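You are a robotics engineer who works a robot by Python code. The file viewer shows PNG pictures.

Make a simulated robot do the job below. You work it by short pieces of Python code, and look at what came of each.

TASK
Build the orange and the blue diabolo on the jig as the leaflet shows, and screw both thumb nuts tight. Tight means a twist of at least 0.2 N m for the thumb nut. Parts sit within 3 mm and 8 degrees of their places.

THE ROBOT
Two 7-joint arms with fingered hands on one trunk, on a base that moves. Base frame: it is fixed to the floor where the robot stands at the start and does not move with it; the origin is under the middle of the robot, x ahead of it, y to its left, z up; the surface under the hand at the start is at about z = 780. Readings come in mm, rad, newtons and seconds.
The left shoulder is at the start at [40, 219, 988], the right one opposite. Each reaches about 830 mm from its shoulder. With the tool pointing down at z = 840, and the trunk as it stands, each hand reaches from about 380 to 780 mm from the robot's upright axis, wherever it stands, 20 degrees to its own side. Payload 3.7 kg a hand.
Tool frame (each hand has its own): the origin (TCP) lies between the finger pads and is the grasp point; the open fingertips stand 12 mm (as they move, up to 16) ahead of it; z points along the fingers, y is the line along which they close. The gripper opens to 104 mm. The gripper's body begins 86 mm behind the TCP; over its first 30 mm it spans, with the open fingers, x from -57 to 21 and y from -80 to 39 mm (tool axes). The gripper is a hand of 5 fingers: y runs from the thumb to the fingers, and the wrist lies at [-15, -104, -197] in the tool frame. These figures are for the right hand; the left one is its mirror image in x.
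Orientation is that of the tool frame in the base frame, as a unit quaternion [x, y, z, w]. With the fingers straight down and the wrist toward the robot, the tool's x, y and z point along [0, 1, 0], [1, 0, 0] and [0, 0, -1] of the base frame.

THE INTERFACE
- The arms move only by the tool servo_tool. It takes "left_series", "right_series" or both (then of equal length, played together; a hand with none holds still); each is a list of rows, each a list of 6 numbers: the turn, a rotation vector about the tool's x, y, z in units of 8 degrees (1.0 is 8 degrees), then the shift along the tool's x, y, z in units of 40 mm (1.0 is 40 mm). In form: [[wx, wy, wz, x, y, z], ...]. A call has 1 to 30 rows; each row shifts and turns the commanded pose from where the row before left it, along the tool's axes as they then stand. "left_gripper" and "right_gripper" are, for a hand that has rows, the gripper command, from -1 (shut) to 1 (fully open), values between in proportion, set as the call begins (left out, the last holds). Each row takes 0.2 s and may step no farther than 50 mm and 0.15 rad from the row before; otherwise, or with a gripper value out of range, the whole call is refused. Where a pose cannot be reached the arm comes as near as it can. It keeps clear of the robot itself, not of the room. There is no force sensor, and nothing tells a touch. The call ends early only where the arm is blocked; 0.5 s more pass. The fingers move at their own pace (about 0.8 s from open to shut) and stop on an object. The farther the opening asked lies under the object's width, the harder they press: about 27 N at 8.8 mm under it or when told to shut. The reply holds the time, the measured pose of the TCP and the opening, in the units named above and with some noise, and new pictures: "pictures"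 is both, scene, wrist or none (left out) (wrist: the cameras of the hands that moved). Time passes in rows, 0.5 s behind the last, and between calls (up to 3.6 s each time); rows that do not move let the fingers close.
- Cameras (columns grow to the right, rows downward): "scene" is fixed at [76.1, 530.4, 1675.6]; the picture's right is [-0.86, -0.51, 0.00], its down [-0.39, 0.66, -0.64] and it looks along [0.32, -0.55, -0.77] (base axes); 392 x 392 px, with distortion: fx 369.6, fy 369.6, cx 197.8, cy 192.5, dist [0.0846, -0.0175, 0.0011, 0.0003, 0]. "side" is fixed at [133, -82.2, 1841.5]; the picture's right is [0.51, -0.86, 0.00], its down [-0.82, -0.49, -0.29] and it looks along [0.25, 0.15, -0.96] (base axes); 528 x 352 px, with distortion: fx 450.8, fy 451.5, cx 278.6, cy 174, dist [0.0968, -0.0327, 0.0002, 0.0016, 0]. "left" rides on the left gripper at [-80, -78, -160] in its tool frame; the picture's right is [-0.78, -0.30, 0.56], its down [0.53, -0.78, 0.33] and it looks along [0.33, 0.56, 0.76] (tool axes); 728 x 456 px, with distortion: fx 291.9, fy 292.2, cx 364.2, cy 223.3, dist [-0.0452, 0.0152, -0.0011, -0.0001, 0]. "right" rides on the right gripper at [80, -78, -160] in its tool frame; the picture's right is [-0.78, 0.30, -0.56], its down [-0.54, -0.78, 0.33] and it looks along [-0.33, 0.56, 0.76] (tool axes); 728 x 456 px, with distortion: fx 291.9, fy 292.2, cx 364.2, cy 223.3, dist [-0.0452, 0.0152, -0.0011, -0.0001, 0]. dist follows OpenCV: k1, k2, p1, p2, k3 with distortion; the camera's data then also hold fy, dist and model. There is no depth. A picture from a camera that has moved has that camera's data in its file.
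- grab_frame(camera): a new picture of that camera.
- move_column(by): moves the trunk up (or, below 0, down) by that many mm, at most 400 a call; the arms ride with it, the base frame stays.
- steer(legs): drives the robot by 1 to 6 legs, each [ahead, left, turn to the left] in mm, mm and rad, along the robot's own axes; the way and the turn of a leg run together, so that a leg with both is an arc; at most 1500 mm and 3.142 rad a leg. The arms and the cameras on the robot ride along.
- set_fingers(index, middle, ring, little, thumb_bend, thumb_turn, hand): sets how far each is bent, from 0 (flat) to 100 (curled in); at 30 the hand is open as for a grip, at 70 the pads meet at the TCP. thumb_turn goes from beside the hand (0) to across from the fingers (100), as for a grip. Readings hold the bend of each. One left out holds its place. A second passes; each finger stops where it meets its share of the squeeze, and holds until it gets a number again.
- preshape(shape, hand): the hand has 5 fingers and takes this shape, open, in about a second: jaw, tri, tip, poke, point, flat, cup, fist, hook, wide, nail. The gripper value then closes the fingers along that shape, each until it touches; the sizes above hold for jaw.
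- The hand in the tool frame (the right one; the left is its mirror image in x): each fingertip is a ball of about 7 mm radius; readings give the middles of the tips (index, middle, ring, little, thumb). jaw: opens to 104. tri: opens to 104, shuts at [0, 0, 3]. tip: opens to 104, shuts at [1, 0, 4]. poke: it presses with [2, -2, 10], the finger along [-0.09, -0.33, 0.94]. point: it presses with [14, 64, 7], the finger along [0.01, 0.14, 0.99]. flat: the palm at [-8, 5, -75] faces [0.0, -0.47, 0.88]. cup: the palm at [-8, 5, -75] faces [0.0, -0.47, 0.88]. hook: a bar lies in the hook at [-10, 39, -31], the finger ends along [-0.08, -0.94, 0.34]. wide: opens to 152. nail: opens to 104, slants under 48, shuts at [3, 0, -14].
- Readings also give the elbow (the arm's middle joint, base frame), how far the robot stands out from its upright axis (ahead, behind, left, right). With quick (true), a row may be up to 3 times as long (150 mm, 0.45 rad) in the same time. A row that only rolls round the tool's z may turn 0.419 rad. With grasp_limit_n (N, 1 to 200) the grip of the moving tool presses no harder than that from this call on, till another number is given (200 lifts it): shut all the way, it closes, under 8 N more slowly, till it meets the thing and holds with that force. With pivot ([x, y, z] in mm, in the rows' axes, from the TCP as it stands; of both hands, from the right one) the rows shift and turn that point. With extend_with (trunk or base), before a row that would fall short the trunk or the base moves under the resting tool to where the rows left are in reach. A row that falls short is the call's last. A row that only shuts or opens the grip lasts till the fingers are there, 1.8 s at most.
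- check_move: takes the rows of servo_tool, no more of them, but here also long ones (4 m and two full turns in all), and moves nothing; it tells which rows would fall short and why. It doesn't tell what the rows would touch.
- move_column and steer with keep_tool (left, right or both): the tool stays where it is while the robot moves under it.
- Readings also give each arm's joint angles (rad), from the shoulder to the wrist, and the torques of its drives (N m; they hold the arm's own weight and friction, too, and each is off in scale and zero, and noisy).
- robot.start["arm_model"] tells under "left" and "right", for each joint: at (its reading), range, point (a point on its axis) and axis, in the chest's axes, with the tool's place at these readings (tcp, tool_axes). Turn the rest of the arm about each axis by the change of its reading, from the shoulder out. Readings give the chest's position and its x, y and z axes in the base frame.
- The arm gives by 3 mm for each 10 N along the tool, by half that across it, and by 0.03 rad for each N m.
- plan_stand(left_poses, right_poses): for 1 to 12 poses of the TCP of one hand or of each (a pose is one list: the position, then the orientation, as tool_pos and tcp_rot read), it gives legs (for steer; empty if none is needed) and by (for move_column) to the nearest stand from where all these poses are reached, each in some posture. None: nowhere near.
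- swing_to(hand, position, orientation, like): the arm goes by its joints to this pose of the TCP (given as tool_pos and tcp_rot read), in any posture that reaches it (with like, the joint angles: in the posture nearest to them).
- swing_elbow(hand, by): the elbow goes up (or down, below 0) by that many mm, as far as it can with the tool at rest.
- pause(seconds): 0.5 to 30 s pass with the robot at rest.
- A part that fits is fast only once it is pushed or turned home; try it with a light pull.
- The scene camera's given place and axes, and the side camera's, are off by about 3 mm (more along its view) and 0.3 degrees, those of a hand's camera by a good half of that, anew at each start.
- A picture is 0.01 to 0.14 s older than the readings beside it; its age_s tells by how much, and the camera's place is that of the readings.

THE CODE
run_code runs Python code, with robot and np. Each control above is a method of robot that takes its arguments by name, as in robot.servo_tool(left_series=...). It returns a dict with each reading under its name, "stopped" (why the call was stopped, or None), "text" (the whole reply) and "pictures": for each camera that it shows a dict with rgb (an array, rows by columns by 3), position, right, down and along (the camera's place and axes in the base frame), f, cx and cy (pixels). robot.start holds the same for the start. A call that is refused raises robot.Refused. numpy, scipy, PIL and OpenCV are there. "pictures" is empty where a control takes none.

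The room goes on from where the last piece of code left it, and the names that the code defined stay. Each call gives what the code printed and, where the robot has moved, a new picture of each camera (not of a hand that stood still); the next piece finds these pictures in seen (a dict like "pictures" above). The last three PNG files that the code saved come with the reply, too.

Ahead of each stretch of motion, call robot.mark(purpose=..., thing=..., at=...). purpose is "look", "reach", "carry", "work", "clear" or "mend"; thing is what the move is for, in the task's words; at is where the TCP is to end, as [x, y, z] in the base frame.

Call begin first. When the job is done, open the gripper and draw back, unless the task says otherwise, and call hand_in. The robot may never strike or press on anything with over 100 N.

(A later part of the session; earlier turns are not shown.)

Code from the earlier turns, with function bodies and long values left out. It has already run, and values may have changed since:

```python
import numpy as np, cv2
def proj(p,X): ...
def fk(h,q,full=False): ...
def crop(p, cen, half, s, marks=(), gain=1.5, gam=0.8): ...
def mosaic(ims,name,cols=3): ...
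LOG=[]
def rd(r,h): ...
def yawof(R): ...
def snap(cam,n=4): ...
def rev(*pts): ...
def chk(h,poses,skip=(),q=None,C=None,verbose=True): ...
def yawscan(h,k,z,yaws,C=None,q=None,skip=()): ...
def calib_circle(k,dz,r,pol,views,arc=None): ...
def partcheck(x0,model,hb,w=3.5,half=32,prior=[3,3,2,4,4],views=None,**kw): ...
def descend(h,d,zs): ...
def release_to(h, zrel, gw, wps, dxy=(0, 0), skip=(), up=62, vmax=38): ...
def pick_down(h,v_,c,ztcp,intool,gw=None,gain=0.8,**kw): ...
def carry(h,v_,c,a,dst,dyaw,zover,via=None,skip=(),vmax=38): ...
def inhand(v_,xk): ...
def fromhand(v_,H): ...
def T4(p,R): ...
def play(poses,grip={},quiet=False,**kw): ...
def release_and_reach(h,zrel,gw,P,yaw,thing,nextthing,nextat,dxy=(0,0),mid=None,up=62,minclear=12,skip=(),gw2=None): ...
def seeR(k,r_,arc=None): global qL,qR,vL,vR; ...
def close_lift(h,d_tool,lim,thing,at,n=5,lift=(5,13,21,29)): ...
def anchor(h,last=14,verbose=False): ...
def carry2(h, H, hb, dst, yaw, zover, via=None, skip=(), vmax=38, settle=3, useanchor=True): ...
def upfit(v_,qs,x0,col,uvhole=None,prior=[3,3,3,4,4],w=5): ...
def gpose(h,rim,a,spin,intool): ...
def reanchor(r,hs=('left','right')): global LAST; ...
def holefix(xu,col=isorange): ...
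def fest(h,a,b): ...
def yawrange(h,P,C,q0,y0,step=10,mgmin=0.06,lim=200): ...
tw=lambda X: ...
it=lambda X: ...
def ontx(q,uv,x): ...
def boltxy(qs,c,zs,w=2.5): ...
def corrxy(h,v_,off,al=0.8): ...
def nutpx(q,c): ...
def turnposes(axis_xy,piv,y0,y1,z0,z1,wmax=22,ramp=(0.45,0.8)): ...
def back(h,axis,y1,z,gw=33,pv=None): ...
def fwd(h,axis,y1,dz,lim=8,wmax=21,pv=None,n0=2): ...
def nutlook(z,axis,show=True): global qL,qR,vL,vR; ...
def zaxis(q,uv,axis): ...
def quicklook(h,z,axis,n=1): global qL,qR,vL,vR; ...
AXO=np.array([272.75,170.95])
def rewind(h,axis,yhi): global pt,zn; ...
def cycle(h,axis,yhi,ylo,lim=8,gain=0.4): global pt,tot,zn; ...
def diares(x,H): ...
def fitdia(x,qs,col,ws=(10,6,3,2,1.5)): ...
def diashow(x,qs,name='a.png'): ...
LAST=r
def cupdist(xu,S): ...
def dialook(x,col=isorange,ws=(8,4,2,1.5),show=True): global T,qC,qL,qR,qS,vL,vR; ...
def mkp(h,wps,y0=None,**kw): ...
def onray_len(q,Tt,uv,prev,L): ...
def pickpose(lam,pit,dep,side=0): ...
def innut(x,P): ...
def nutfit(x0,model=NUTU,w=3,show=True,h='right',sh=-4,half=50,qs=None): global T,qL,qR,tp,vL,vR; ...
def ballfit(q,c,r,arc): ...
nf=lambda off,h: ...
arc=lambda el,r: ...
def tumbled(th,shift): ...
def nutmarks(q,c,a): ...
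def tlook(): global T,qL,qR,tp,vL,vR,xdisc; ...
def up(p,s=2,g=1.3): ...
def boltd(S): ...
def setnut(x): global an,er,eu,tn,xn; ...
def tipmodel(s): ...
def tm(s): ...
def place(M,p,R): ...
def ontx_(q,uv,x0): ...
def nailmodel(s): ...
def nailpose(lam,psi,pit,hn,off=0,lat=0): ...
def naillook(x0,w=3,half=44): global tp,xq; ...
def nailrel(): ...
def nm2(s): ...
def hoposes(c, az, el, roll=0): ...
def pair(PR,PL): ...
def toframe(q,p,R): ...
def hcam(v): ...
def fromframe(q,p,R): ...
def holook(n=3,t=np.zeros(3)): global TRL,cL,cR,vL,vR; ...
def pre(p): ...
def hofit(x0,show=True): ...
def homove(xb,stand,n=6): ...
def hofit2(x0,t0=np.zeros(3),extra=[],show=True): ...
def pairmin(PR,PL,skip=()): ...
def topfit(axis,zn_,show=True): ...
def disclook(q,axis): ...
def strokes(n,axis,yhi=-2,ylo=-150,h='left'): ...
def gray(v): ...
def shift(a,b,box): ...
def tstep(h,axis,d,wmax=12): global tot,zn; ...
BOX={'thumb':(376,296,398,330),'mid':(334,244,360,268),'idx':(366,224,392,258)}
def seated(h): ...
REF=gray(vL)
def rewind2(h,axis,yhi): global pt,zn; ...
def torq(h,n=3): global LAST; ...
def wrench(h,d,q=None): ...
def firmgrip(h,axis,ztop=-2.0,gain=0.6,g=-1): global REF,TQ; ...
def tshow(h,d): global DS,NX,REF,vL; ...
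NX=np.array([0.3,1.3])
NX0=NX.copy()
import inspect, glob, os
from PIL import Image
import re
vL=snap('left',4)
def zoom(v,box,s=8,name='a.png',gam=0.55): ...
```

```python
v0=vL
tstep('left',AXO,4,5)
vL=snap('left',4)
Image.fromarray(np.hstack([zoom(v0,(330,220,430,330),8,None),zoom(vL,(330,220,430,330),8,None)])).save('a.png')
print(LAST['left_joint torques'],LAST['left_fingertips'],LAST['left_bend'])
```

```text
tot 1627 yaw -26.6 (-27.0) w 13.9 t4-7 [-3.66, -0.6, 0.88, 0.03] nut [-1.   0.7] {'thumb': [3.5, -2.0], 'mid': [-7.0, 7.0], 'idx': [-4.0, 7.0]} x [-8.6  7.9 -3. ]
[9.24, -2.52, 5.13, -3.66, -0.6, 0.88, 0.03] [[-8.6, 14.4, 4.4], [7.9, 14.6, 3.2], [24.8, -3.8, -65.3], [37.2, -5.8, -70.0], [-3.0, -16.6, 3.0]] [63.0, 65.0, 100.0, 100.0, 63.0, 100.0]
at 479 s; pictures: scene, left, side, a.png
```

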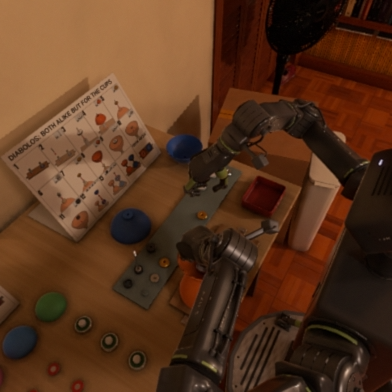

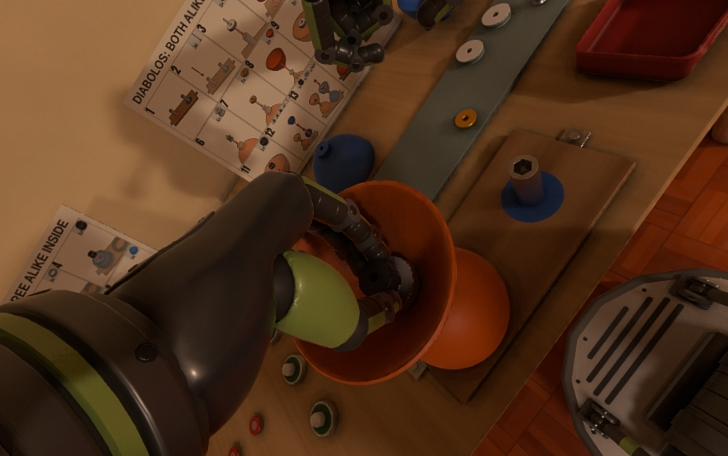

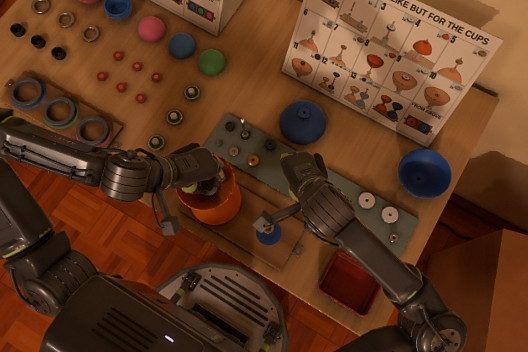

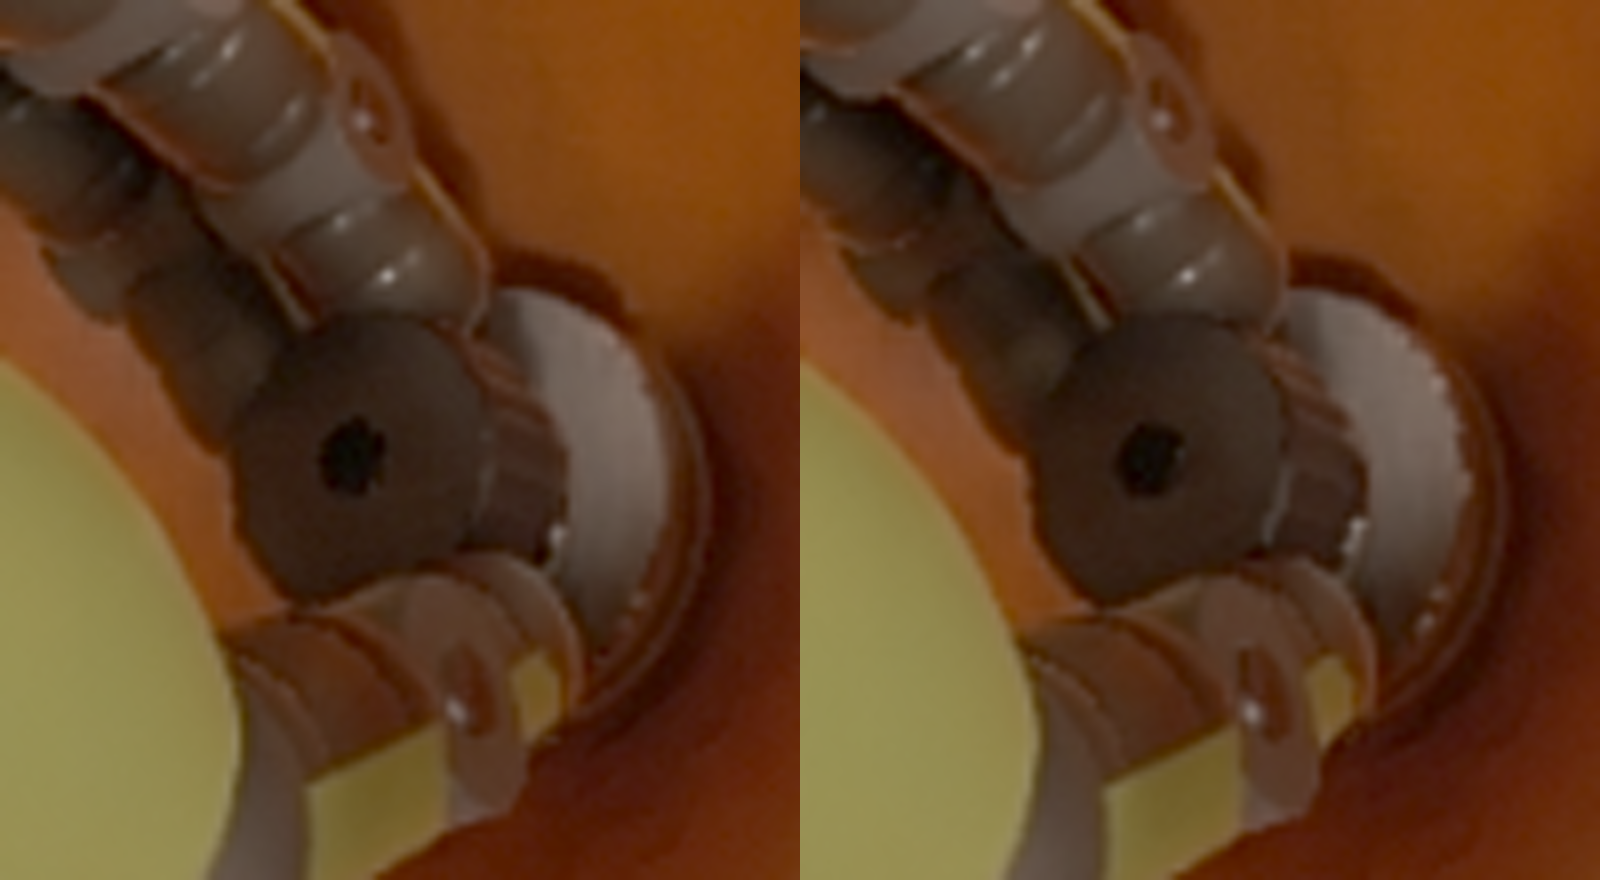

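```python
for r in LOG[-45:]:
    p,R=rd(r,'left')
    print('%.1f'%r['time_s'],p.round(1),'yaw %.1f'%yawof(R),'w',r['left_width'],r['left_joint torques'],np.round(r['left_joint angles'],2).tolist())
```

```text
409.4 [270.  168.1 951. ] yaw -2.3 w 33.3 [7.69, -1.78, 3.54, -3.98, -0.65, 0.07, 0.05] [2.6, 0.7, -1.92, 2.38, 1.71, -1.28, 1.58]
412.5 [272.8 172.3 952.1] yaw -150.2 w 20.1 [13.12, -0.25, 5.23, -1.35, 0.58, 0.3, 0.11] [1.92, 0.65, -1.52, 1.72, 2.54, -1.7, -1.4]
415.4 [271.7 169.9 951.7] yaw -2.1 w 34.5 [7.56, -2.0, 3.64, -4.06, -0.64, 0.1, 0.07] [2.62, 0.7, -1.94, 2.38, 1.71, -1.26, 1.58]
418.9 [273.3 171.2 951.8] yaw -150.5 w 18.5 [12.74, -0.15, 4.81, -1.41, 0.39, 0.11, 0.11] [1.92, 0.65, -1.53, 1.72, 2.54, -1.7, -1.41]
421.8 [270.8 170.3 950.3] yaw -2.1 w 34.5 [7.64, -0.95, 3.62, -4.09, -0.65, 0.04, 0.06] [2.63, 0.7, -1.96, 2.39, 1.71, -1.25, 1.59]
425.3 [274.1 171.3 951.7] yaw -150.0 w 17.4 [14.05, -0.23, 5.79, -1.67, 0.89, 0.2, 0.13] [1.93, 0.65, -1.54, 1.72, 2.55, -1.69, -1.41]
428.2 [271.4 171.1 951.6] yaw -2.1 w 31.6 [6.97, -1.09, 2.97, -4.02, -0.64, 0.03, 0.13] [2.66, 0.69, -1.98, 2.39, 1.72, -1.23, 1.58]
431.3 [273.8 170.4 950.9] yaw -150.2 w 17.7 [12.86, -0.14, 4.83, -1.14, 0.49, 0.29, 0.09] [1.95, 0.65, -1.56, 1.71, 2.56, -1.69, -1.42]
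434.4 [271.7 170.  949.3] yaw -2.3 w 32.4 [7.21, -1.9, 3.24, -4.0, -0.72, 0.12, 0.04] [2.62, 0.7, -1.95, 2.38, 1.71, -1.25, 1.58]
437.5 [274.4 171.5 950. ] yaw -150.1 w 20.5 [12.86, -0.44, 5.23, -0.73, 0.44, 0.05, 0.01] [1.92, 0.65, -1.53, 1.72, 2.54, -1.7, -1.4]
440.5 [271.5 169.7 950.3] yaw -1.9 w 33.0 [7.2, -0.79, 3.58, -4.06, -0.67, 0.21, 0.07] [2.64, 0.69, -1.96, 2.39, 1.71, -1.25, 1.59]
443.6 [271.8 169.9 949.9] yaw -150.3 w 17.2 [13.07, -0.52, 5.44, -1.11, 0.64, 0.35, 0.09] [1.93, 0.65, -1.54, 1.72, 2.55, -1.69, -1.41]
446.6 [269.7 170.  948.6] yaw -2.1 w 34.7 [8.03, -1.56, 3.54, -3.85, -0.64, 0.05, 0.12] [2.66, 0.69, -1.98, 2.39, 1.71, -1.22, 1.59]
447.9 [269.9 170.6 951.6] yaw -2.1 w 16.1 [8.29, -1.72, 3.82, -4.24, -0.77, 0.13, 0.11] [2.66, 0.69, -1.98, 2.39, 1.72, -1.22, 1.58]
449.3 [271.7 172.2 950.3] yaw -51.9 w 17.0 [8.85, -3.4, 4.61, -2.81, -0.37, 0.74, 0.07] [2.42, 0.99, -1.88, 2.3, 1.93, -0.99, 0.41]
450.3 [272.6 172.2 951.9] yaw -90.3 w 16.5 [9.74, -2.36, 5.25, -2.49, 0.37, 0.51, 0.03] [2.16, 0.96, -1.71, 2.06, 2.33, -1.13, -0.51]
451.1 [274.  171.6 951. ] yaw -114.2 w 16.5 [11.96, -1.47, 5.35, -1.58, 0.52, 0.51, 0.12] [2.04, 0.86, -1.64, 1.91, 2.48, -1.33, -0.93]
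451.9 [274.5 171.7 950.9] yaw -132.1 w 16.5 [12.53, 0.35, 5.39, -1.33, 0.59, 0.31, 0.13] [1.98, 0.76, -1.6, 1.8, 2.53, -1.51, -1.19]
452.9 [273.2 171.4 951.8] yaw -150.3 w 16.2 [12.79, -0.14, 5.25, -1.6, 0.45, 0.21, 0.08] [1.92, 0.65, -1.54, 1.72, 2.54, -1.7, -1.41]
456.0 [272.3 170.8 949.5] yaw -1.9 w 33.0 [7.23, -2.02, 3.19, -3.61, -0.82, 0.2, 0.12] [2.62, 0.7, -1.94, 2.39, 1.7, -1.26, 1.59]
457.7 [272.3 170.8 949.6] yaw -2.1 w 16.9 [8.15, -1.64, 3.6, -4.21, -0.69, 0.1, 0.06] [2.62, 0.7, -1.94, 2.39, 1.7, -1.26, 1.59]
459.0 [271.2 171.5 950. ] yaw -17.7 w 17.2 [9.19, -2.6, 4.82, -4.08, -0.94, 0.59, 0.12] [2.55, 0.82, -1.91, 2.39, 1.7, -1.17, 1.26]
459.7 [271.3 171.6 951.8] yaw -33.9 w 16.8 [8.56, -2.24, 4.69, -3.72, -0.65, 0.83, 0.09] [2.49, 0.93, -1.89, 2.37, 1.76, -1.06, 0.89]
460.4 [271.8 170.9 950.4] yaw -49.9 w 17.4 [9.61, -2.2, 5.26, -3.52, -0.48, 1.12, 0.08] [2.38, 0.99, -1.83, 2.3, 1.9, -1.02, 0.48]
461.1 [272.1 172.7 951.1] yaw -65.8 w 17.0 [10.51, -1.86, 5.56, -2.8, -0.01, 1.15, 0.08] [2.27, 1.0, -1.76, 2.22, 2.07, -1.03, 0.07]
461.9 [272.3 172.5 951.1] yaw -82.2 w 17.2 [10.45, -2.41, 6.39, -2.95, 0.46, 0.96, 0.0] [2.18, 0.98, -1.72, 2.12, 2.25, -1.09, -0.32]
462.6 [272.2 172.4 951.2] yaw -97.9 w 17.7 [12.11, -0.98, 6.06, -2.2, 0.66, 0.92, 0.06] [2.08, 0.93, -1.64, 2.02, 2.36, -1.2, -0.63]
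463.4 [272.1 173.5 951.2] yaw -114.1 w 16.4 [11.8, -0.82, 5.94, -2.22, 0.84, 0.24, -0.04] [2.02, 0.86, -1.61, 1.91, 2.46, -1.35, -0.91]
464.3 [272.4 173.2 951.1] yaw -130.0 w 16.5 [11.96, -0.95, 5.82, -1.35, 0.96, -0.09, 0.02] [1.96, 0.77, -1.55, 1.82, 2.51, -1.51, -1.14]
464.8 [272.4 173.  951.1] yaw -130.0 w 16.3 [12.26, -0.88, 5.48, -1.26, 0.86, 0.14, 0.01] [1.96, 0.77, -1.55, 1.82, 2.51, -1.51, -1.13]
465.3 [272.4 173.  951.1] yaw -130.0 w 16.4 [12.28, -0.63, 5.64, -1.27, 0.84, 0.13, 0.01] [1.96, 0.77, -1.55, 1.82, 2.51, -1.51, -1.13]
465.8 [272.7 172.  951.5] yaw -130.0 w 16.3 [12.29, -0.24, 5.57, -1.12, 0.82, 0.13, 0.0] [1.96, 0.77, -1.55, 1.82, 2.51, -1.51, -1.13]
467.5 [272.6 172.3 951.7] yaw -130.3 w 34.9 [12.21, -0.47, 5.43, -1.34, 0.69, 0.43, 0.07] [1.96, 0.77, -1.55, 1.82, 2.51, -1.51, -1.14]
468.1 [272.6 172.3 951.7] yaw -130.3 w 34.9 [12.14, -0.16, 5.52, -1.43, 0.7, 0.43, 0.08] [1.96, 0.77, -1.55, 1.82, 2.51, -1.51, -1.14]
468.6 [272.6 172.3 951.7] yaw -130.3 w 34.9 [12.18, -0.25, 5.31, -1.47, 0.7, 0.44, 0.1] [1.96, 0.77, -1.55, 1.82, 2.51, -1.51, -1.14]
470.6 [269.3 170.7 950. ] yaw -2.1 w 34.9 [7.81, -2.03, 3.54, -3.82, -0.65, 0.04, 0.03] [2.64, 0.7, -1.96, 2.39, 1.71, -1.24, 1.59]
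471.9 [272.3 172.  950.6] yaw -2.1 w 25.3 [7.48, -1.15, 3.49, -3.92, -0.73, 0.14, 0.08] [2.64, 0.7, -1.96, 2.38, 1.71, -1.24, 1.58]
473.4 [272.3 172.1 950.3] yaw -2.1 w 14.4 [7.97, -1.47, 3.6, -4.06, -0.82, 0.14, 0.1] [2.63, 0.7, -1.96, 2.39, 1.71, -1.24, 1.58]
473.9 [272.4 172.1 950.3] yaw -2.1 w 14.3 [7.98, -1.57, 3.61, -4.05, -0.85, 0.14, 0.1] [2.63, 0.7, -1.96, 2.39, 1.71, -1.24, 1.58]
474.6 [271.2 171.3 950.7] yaw -7.0 w 14.3 [7.92, -1.54, 3.54, -3.68, -0.72, 0.18, 0.09] [2.62, 0.74, -1.95, 2.39, 1.7, -1.22, 1.49]
475.7 [271.4 171.4 951. ] yaw -11.2 w 13.7 [8.71, -1.77, 4.24, -4.3, -0.97, 0.38, 0.11] [2.6, 0.77, -1.94, 2.4, 1.7, -1.19, 1.4]
476.4 [271.4 171.7 951.2] yaw -15.0 w 13.7 [8.33, -2.64, 4.97, -4.15, -0.83, 0.48, 0.11] [2.58, 0.8, -1.93, 2.39, 1.7, -1.17, 1.32]
476.9 [271.6 171.2 951.2] yaw -18.8 w 13.9 [8.8, -2.72, 4.71, -4.29, -0.86, 0.59, -0.04] [2.56, 0.83, -1.92, 2.39, 1.71, -1.15, 1.24]
477.7 [271.6 171.1 951.5] yaw -22.7 w 13.9 [8.23, -1.92, 5.09, -4.13, -0.59, 0.89, -0.05] [2.54, 0.86, -1.91, 2.39, 1.71, -1.13, 1.15]
478.5 [271.7 170.7 951.5] yaw -26.6 w 13.9 [9.24, -2.52, 5.13, -3.66, -0.6, 0.88, 0.03] [2.52, 0.88, -1.9, 2.38, 1.73, -1.11, 1.06]
at 479 s; pictures: none, as the robot has not moved
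```

```python
import cv2
def unwrap(v,c,z=-2.,r0=2,r1=16,g=None):
    q=hcam(v);an=np.radians(np.arange(0,360,1.));rr=np.arange(r0,r1,0.1)
    A,Rr=np.meshgrid(an,rr);X=np.c_[c[0]+(Rr*np.cos(A)).ravel(),c[1]+(Rr*np.sin(A)).ravel(),np.full(A.size,z)]
    uv=proj(q,X).astype(np.float32).reshape(A.shape+(2,))
    img=np.asarray(v['rgb'],np.float32) if g is None else np.dstack([g]*3).astype(np.float32)
    return cv2.remap(img,uv[...,0],uv[...,1],cv2.INTER_CUBIC)
def unside(v,c,r=12.5,z0=-4,z1=10,g=None):
    q=hcam(v);an=np.radians(np.arange(0,360,1.));zz=np.arange(z0,z1,0.1)
    A,Z=np.meshgrid(an,zz);X=np.c_[c[0]+(r*np.cos(A)).ravel(),c[1]+(r*np.sin(A)).ravel(),Z.ravel()]
    uv=proj(q,X).astype(np.float32).reshape(A.shape+(2,))
    img=np.asarray(v['rgb'],np.float32) if g is None else np.dstack([g]*3).astype(np.float32)
    return cv2.remap(img,uv[...,0],uv[...,1],cv2.INTER_CUBIC)
ims=[unwrap(vL,NX0,g=REF),unwrap(v0,(-1.4,0.7)),unwrap(vL,(-1.0,0.7)),unside(vL,NX0,g=REF),unside(v0,(-1.4,0.7)),unside(vL,(-1.0,0.7))]
im=np.vstack(ims);im=(np.clip(im/110,0,1)**0.7*255).astype(np.uint8)
Image.fromarray(cv2.resize(im,None,fx=4,fy=1.5,interpolation=cv2.INTER_CUBIC)).save('a.png')
```

```text
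at 479 s; pictures: a.png
```

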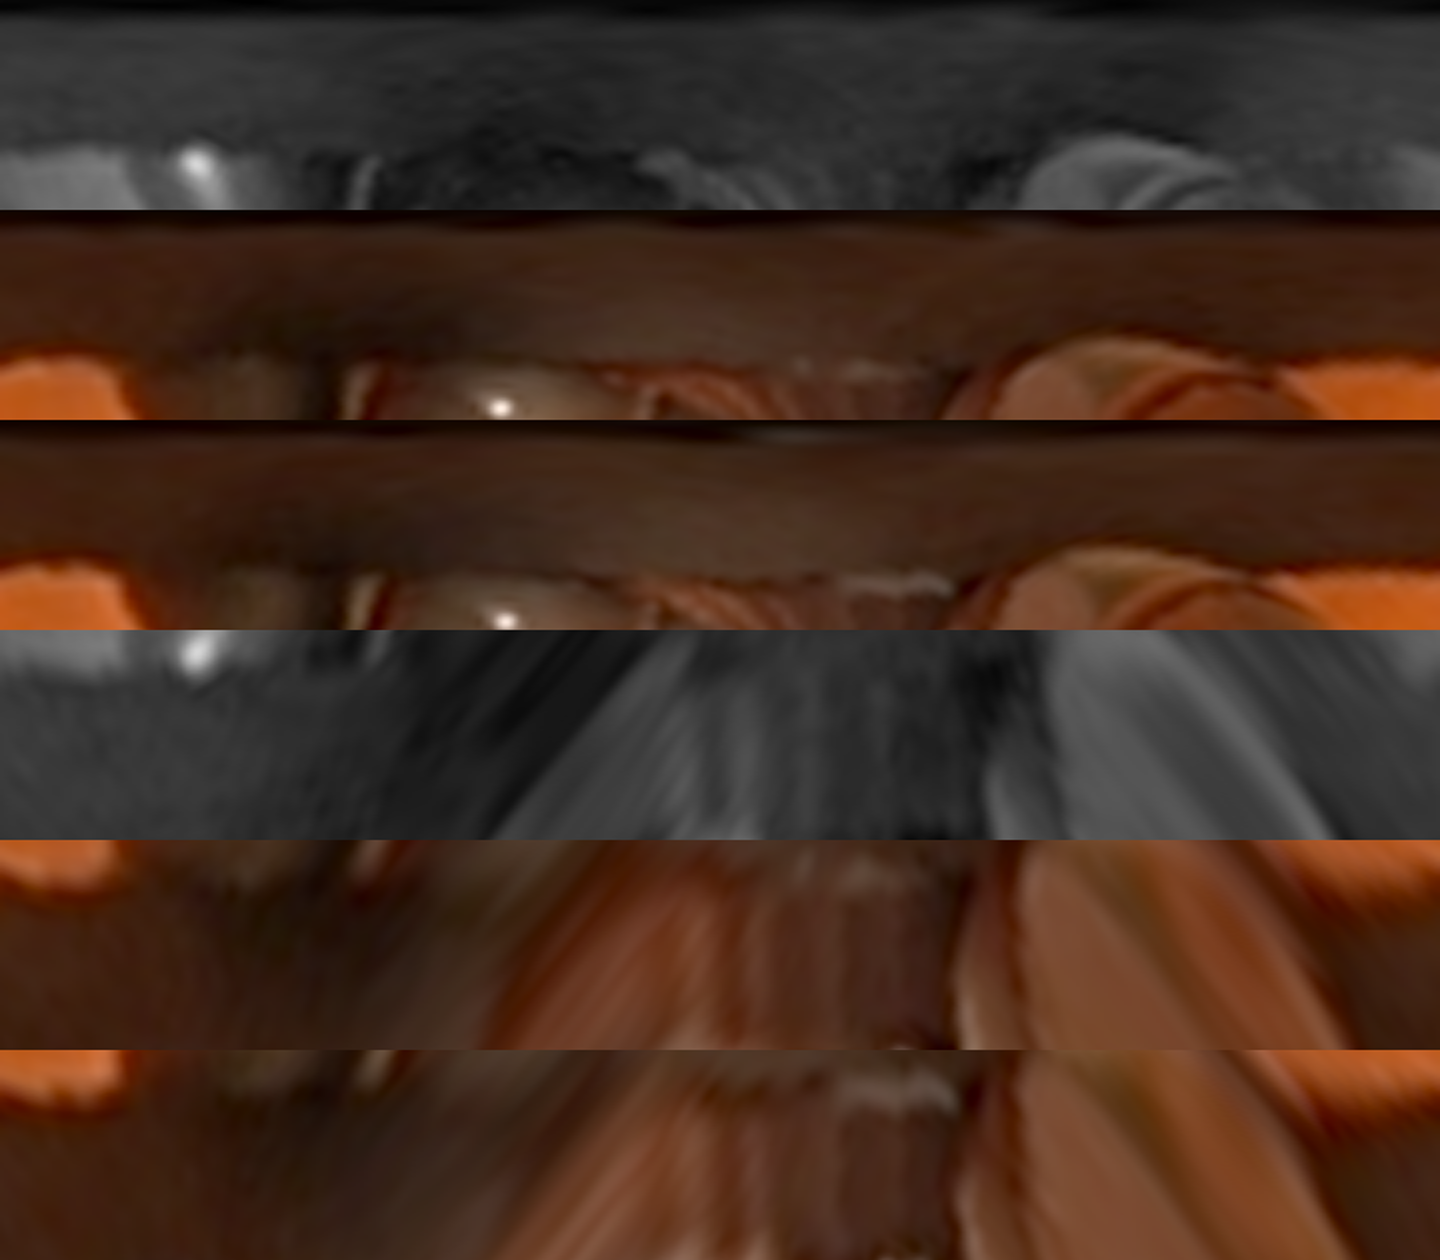

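```python
KN=[unside(v0,(-1.4,0.7)),unside(vL,(-1.0,0.7))]
def knurl(n=4):
    global vL
    vL=snap('left',4);KN.append(unside(vL,NX))
    im=np.vstack([k[:,140:260] for k in KN[-n:]]);im=(np.clip(im/110,0,1)**0.7*255).astype(np.uint8)
    a=cv2.resize(im,(720,880),interpolation=cv2.INTER_CUBIC)
    Image.fromarray(np.hstack([a,zoom(vL,(330,220,430,330),8,None)])).save('a.png')
tstep('left',AXO,8,5);knurl()
print(LAST['left_joint torques'],LAST['left_fingertips'],LAST['left_bend'])
```

```text
tot 1635 yaw -35.0 (-35.0) w 14.0 t4-7 [-4.44, -0.72, 1.03, -0.12] nut [-0.5  0.8] {'thumb': [1.0, -1.0], 'mid': [-7.0, 7.0], 'idx': [-3.3, 7.0]} x [-8.6  8.1 -1.5]
[9.04, -2.41, 5.78, -4.44, -0.72, 1.03, -0.12] [[-8.6, 14.4, 4.4], [8.1, 15.5, 4.0], [24.8, -3.8, -65.3], [37.2, -5.8, -70.0], [-1.5, -16.4, 2.4]] [63.0, 64.0, 100.0, 100.0, 63.0, 100.0]
at 479 s; pictures: scene, left, side, a.png
```

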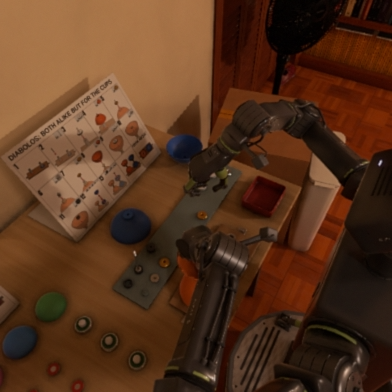

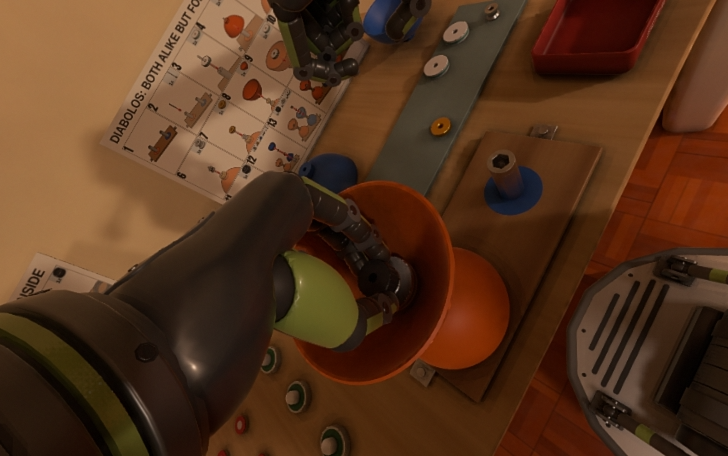

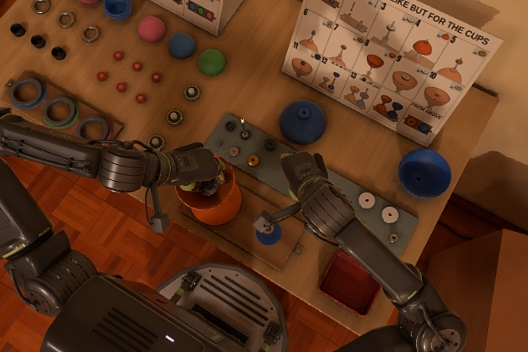

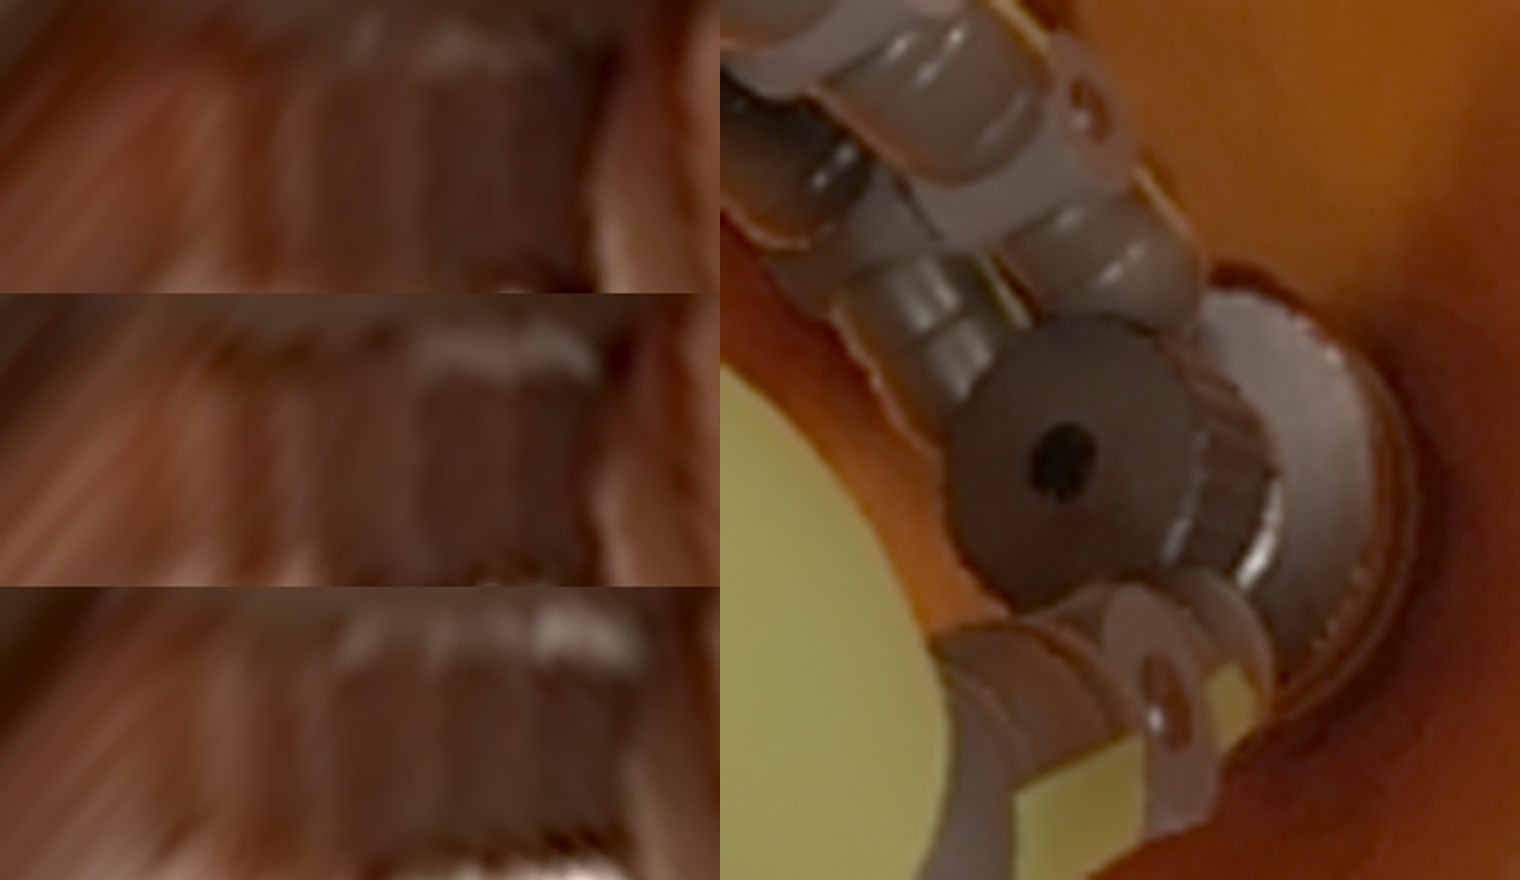

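```python
o=torq('left',2)
base=np.array([8.6,-2.3,4.75,-3.72,-0.65,0.84,0.09])
wrench('left',o.mean(0)-base)
q=np.array(LAST['left_joint angles']);p_,Rt,pts,axs=fk('left',q,True)
print((np.c_[np.cross(axs,p_-pts)@Rt/1000,axs@Rt]).round(3))
```

```text
t7 [-0.03 -0.07] mean [ 9.67 -2.17  5.6  -4.36 -0.76  0.98 -0.05] w 14.0 [[-8.6, 14.4, 4.4], [8.1, 15.5, 4.0], [-1.5, -16.4, 2.4]] [63.0, 64.0, 100.0, 100.0, 63.0, 100.0]
wrench on nut (tool axes) F [ 0.3 -0.8 -3.6] M [0.08 0.03 0.17] sd Mz 0.036 res [ 0.07 -0.11 -0.07 -0.07  0.02 -0.   -0.  ]
[[ 0.02  0.03 -0.29 -0.82  0.57  0.01]
 [ 0.16 -0.03 -0.09 -0.46 -0.66 -0.6 ]
 [-0.14  0.07 -0.27 -0.86  0.16  0.48]
 [-0.18 -0.25  0.24  0.5   0.38  0.77]
 [-0.14 -0.13  0.06  0.65 -0.75 -0.05]
 [-0.17  0.12 -0.08 -0.66 -0.6   0.45]
 [-0.04  0.01 -0.01 -0.   -0.6  -0.8 ]]
at 480 s; pictures: scene, side
```

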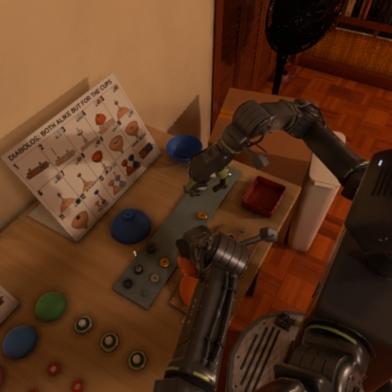

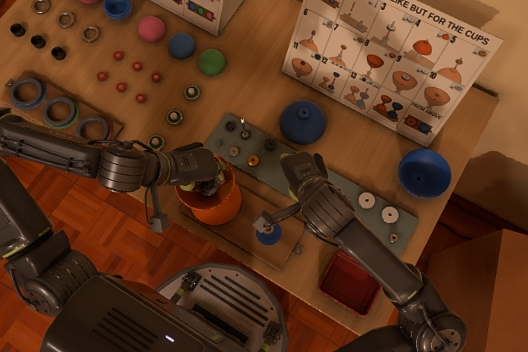

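```python
tstep('left',AXO,6,6);knurl()
print(LAST['left_joint torques'],LAST['left_fingertips'],LAST['left_bend'])
```

```text
tot 1641 yaw -40.9 (-41.0) w 14.0 t4-7 [-4.64, -0.69, 1.12, -0.1] nut [-0.4  0.8] {'thumb': [0.3, -0.7], 'mid': [-7.0, 7.0], 'idx': [4.3, 1.2]} x [-8.6  8.1  1. ]
[9.04, -2.16, 5.53, -4.64, -0.69, 1.12, -0.1] [[-8.6, 14.4, 4.4], [8.1, 15.5, 4.0], [24.8, -3.8, -65.3], [37.2, -5.8, -70.0], [1.0, -16.4, 3.0]] [63.0, 64.0, 100.0, 100.0, 63.0, 100.0]
at 481 s; pictures: scene, left, side, a.png
```

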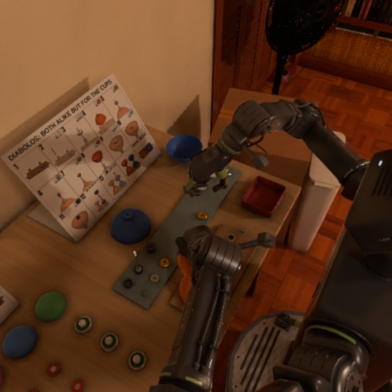

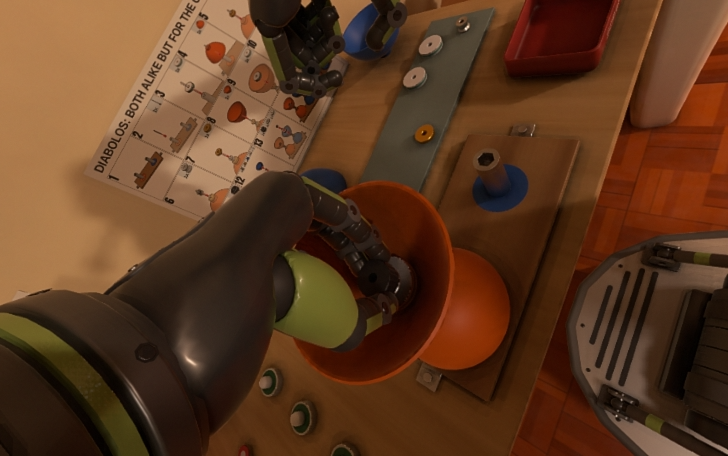

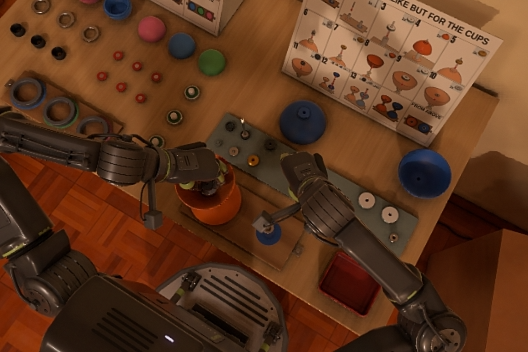

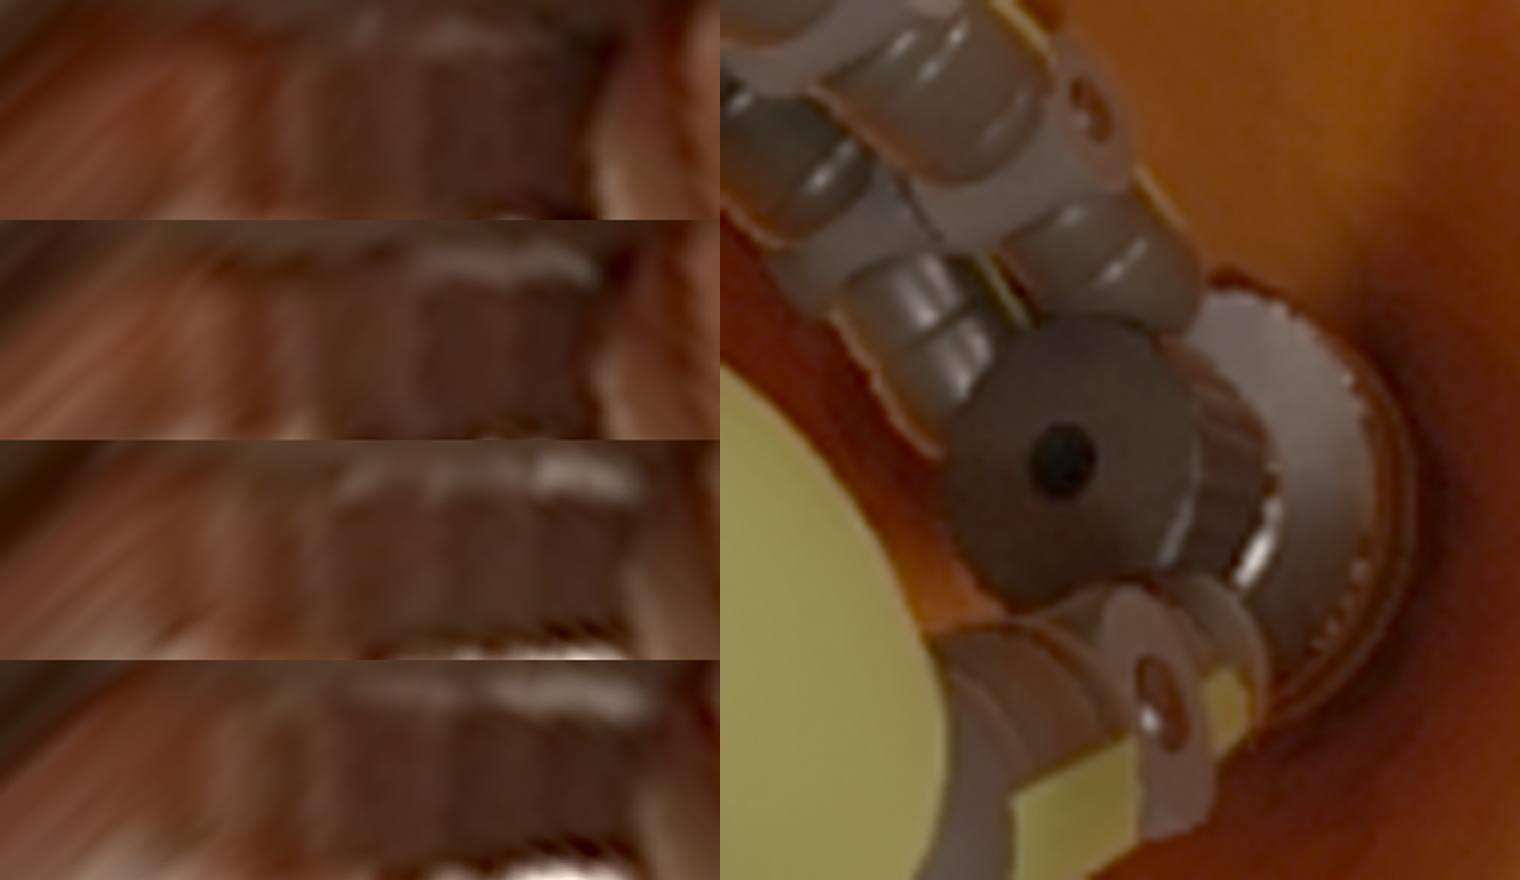

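```python
tstep('left',AXO,8,5);knurl()
print(LAST['left_joint torques'],LAST['left_fingertips'],LAST['left_bend'])
```

```text
tot 1649 yaw -48.7 (-49.0) w 14.0 t4-7 [-3.95, -0.39, 1.15, -0.14] nut [-0.5  0.9] {'thumb': [0.5, -0.8], 'mid': [4.2, -3.0], 'idx': [-1.8, -0.2]} x [-8.6  8.1  1. ]
[9.15, -3.0, 5.62, -3.95, -0.39, 1.15, -0.14] [[-8.6, 14.4, 4.4], [8.1, 15.5, 4.0], [24.8, -3.8, -65.3], [37.2, -5.8, -70.0], [1.0, -16.4, 3.0]] [63.0, 64.0, 100.0, 100.0, 63.0, 100.0]
at 481 s; pictures: scene, left, side, a.png
```

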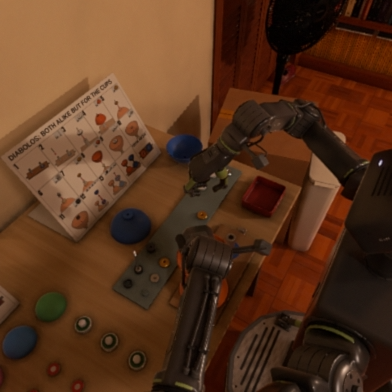

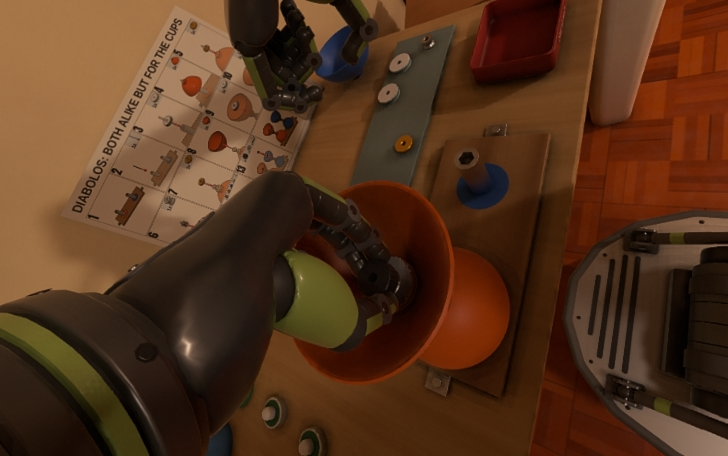

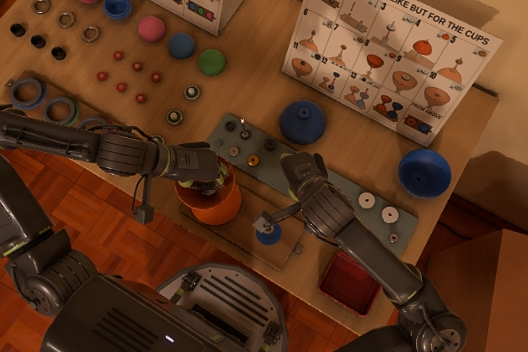

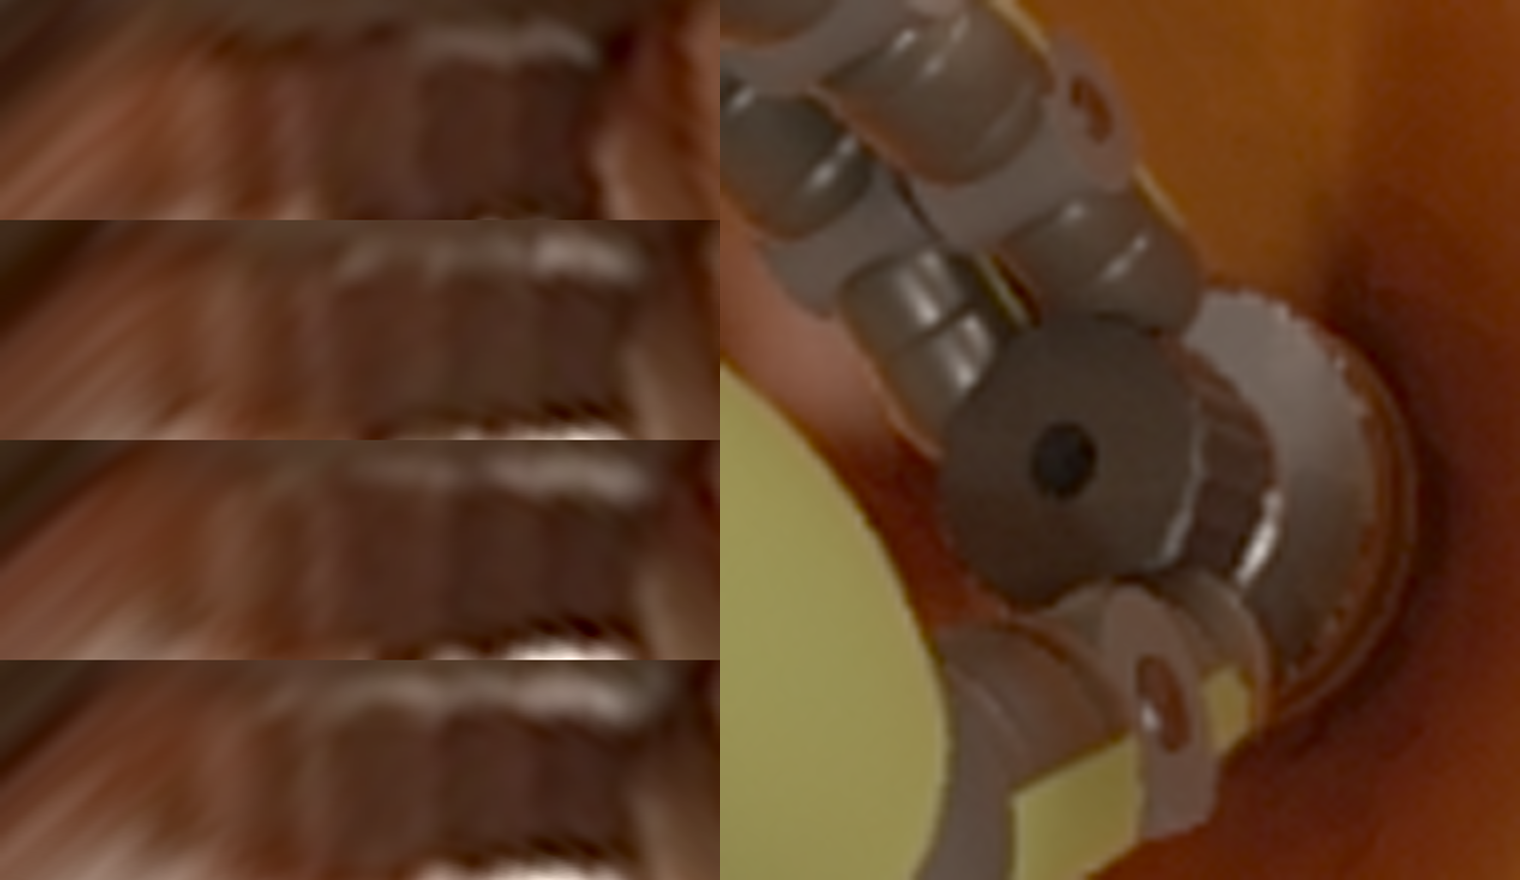

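```python
tstep('left',AXO,10,5);knurl()
print(LAST['left_joint torques'],LAST['left_fingertips'],LAST['left_bend'])
```

```text
tot 1659 yaw -58.7 (-59.0) w 14.2 t4-7 [-3.05, -0.13, 1.24, -0.06] nut [-0.5  0.9] {'thumb': [0.8, -1.0], 'mid': [-7.0, 7.0], 'idx': [-1.5, 0.2]} x [-8.6  8.1 -1.3]
[9.32, -2.3, 5.41, -3.05, -0.13, 1.24, -0.06] [[-8.6, 14.4, 4.4], [8.1, 15.5, 4.0], [24.8, -3.8, -65.3], [37.2, -5.8, -70.0], [-1.3, -15.9, 2.6]] [63.0, 64.0, 100.0, 100.0, 63.0, 100.0]
at 482 s; pictures: scene, left, side, a.png
```

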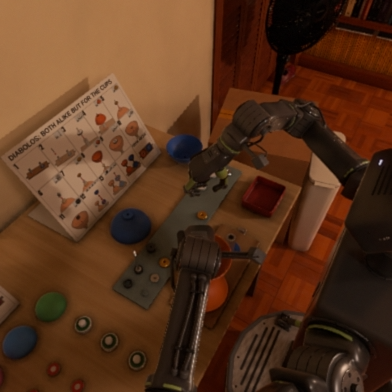

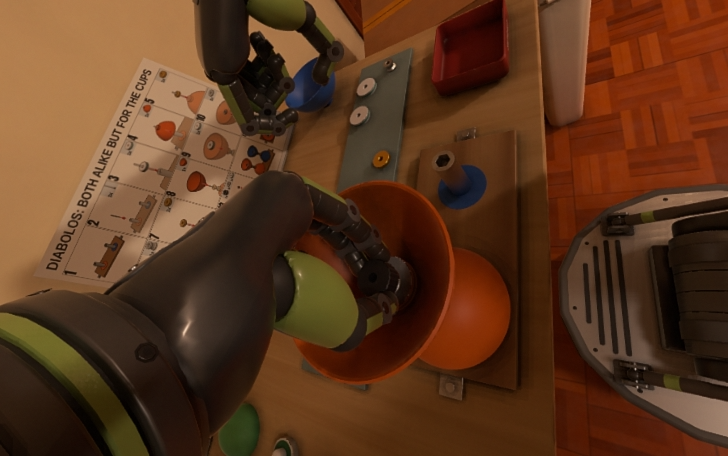

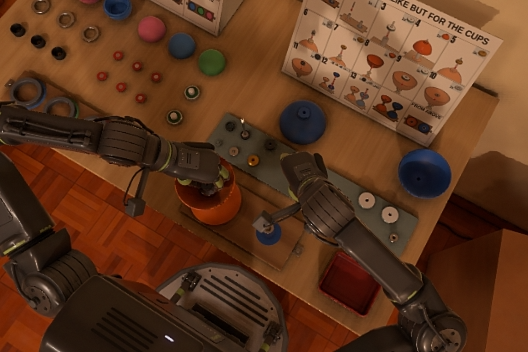

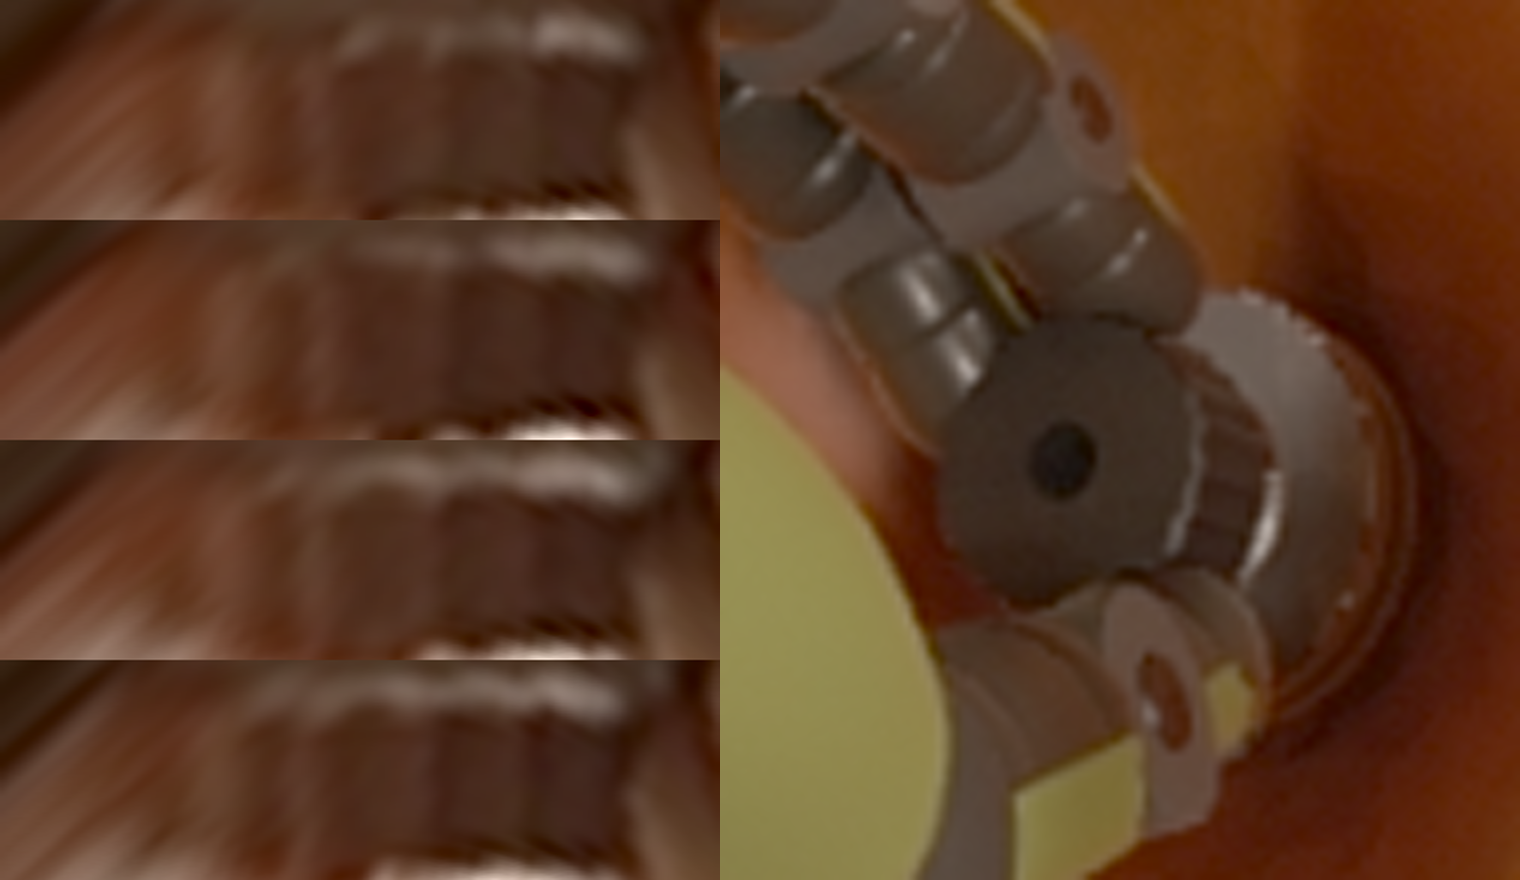

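```python
tstep('left',AXO,14,5);knurl()
print(LAST['left_joint torques'],LAST['left_fingertips'],LAST['left_bend'])
```

```text
tot 1673 yaw -72.9 (-73.0) w 14.3 t4-7 [-2.93, 0.25, 0.77, -0.2] nut [-0.8  1.1] {'thumb': [1.3, -1.5], 'mid': [-7.0, 7.0], 'idx': [-1.8, -0.2]} x [-9.2  8.1 -1.3]
[9.75, -1.86, 5.96, -2.93, 0.25, 0.77, -0.2] [[-9.2, 15.6, 4.0], [8.1, 15.5, 4.0], [24.8, -3.8, -65.3], [37.2, -5.8, -70.0], [-1.3, -15.9, 2.6]] [63.0, 64.0, 100.0, 100.0, 63.0, 100.0]
at 483 s; pictures: scene, left, side, a.png
```

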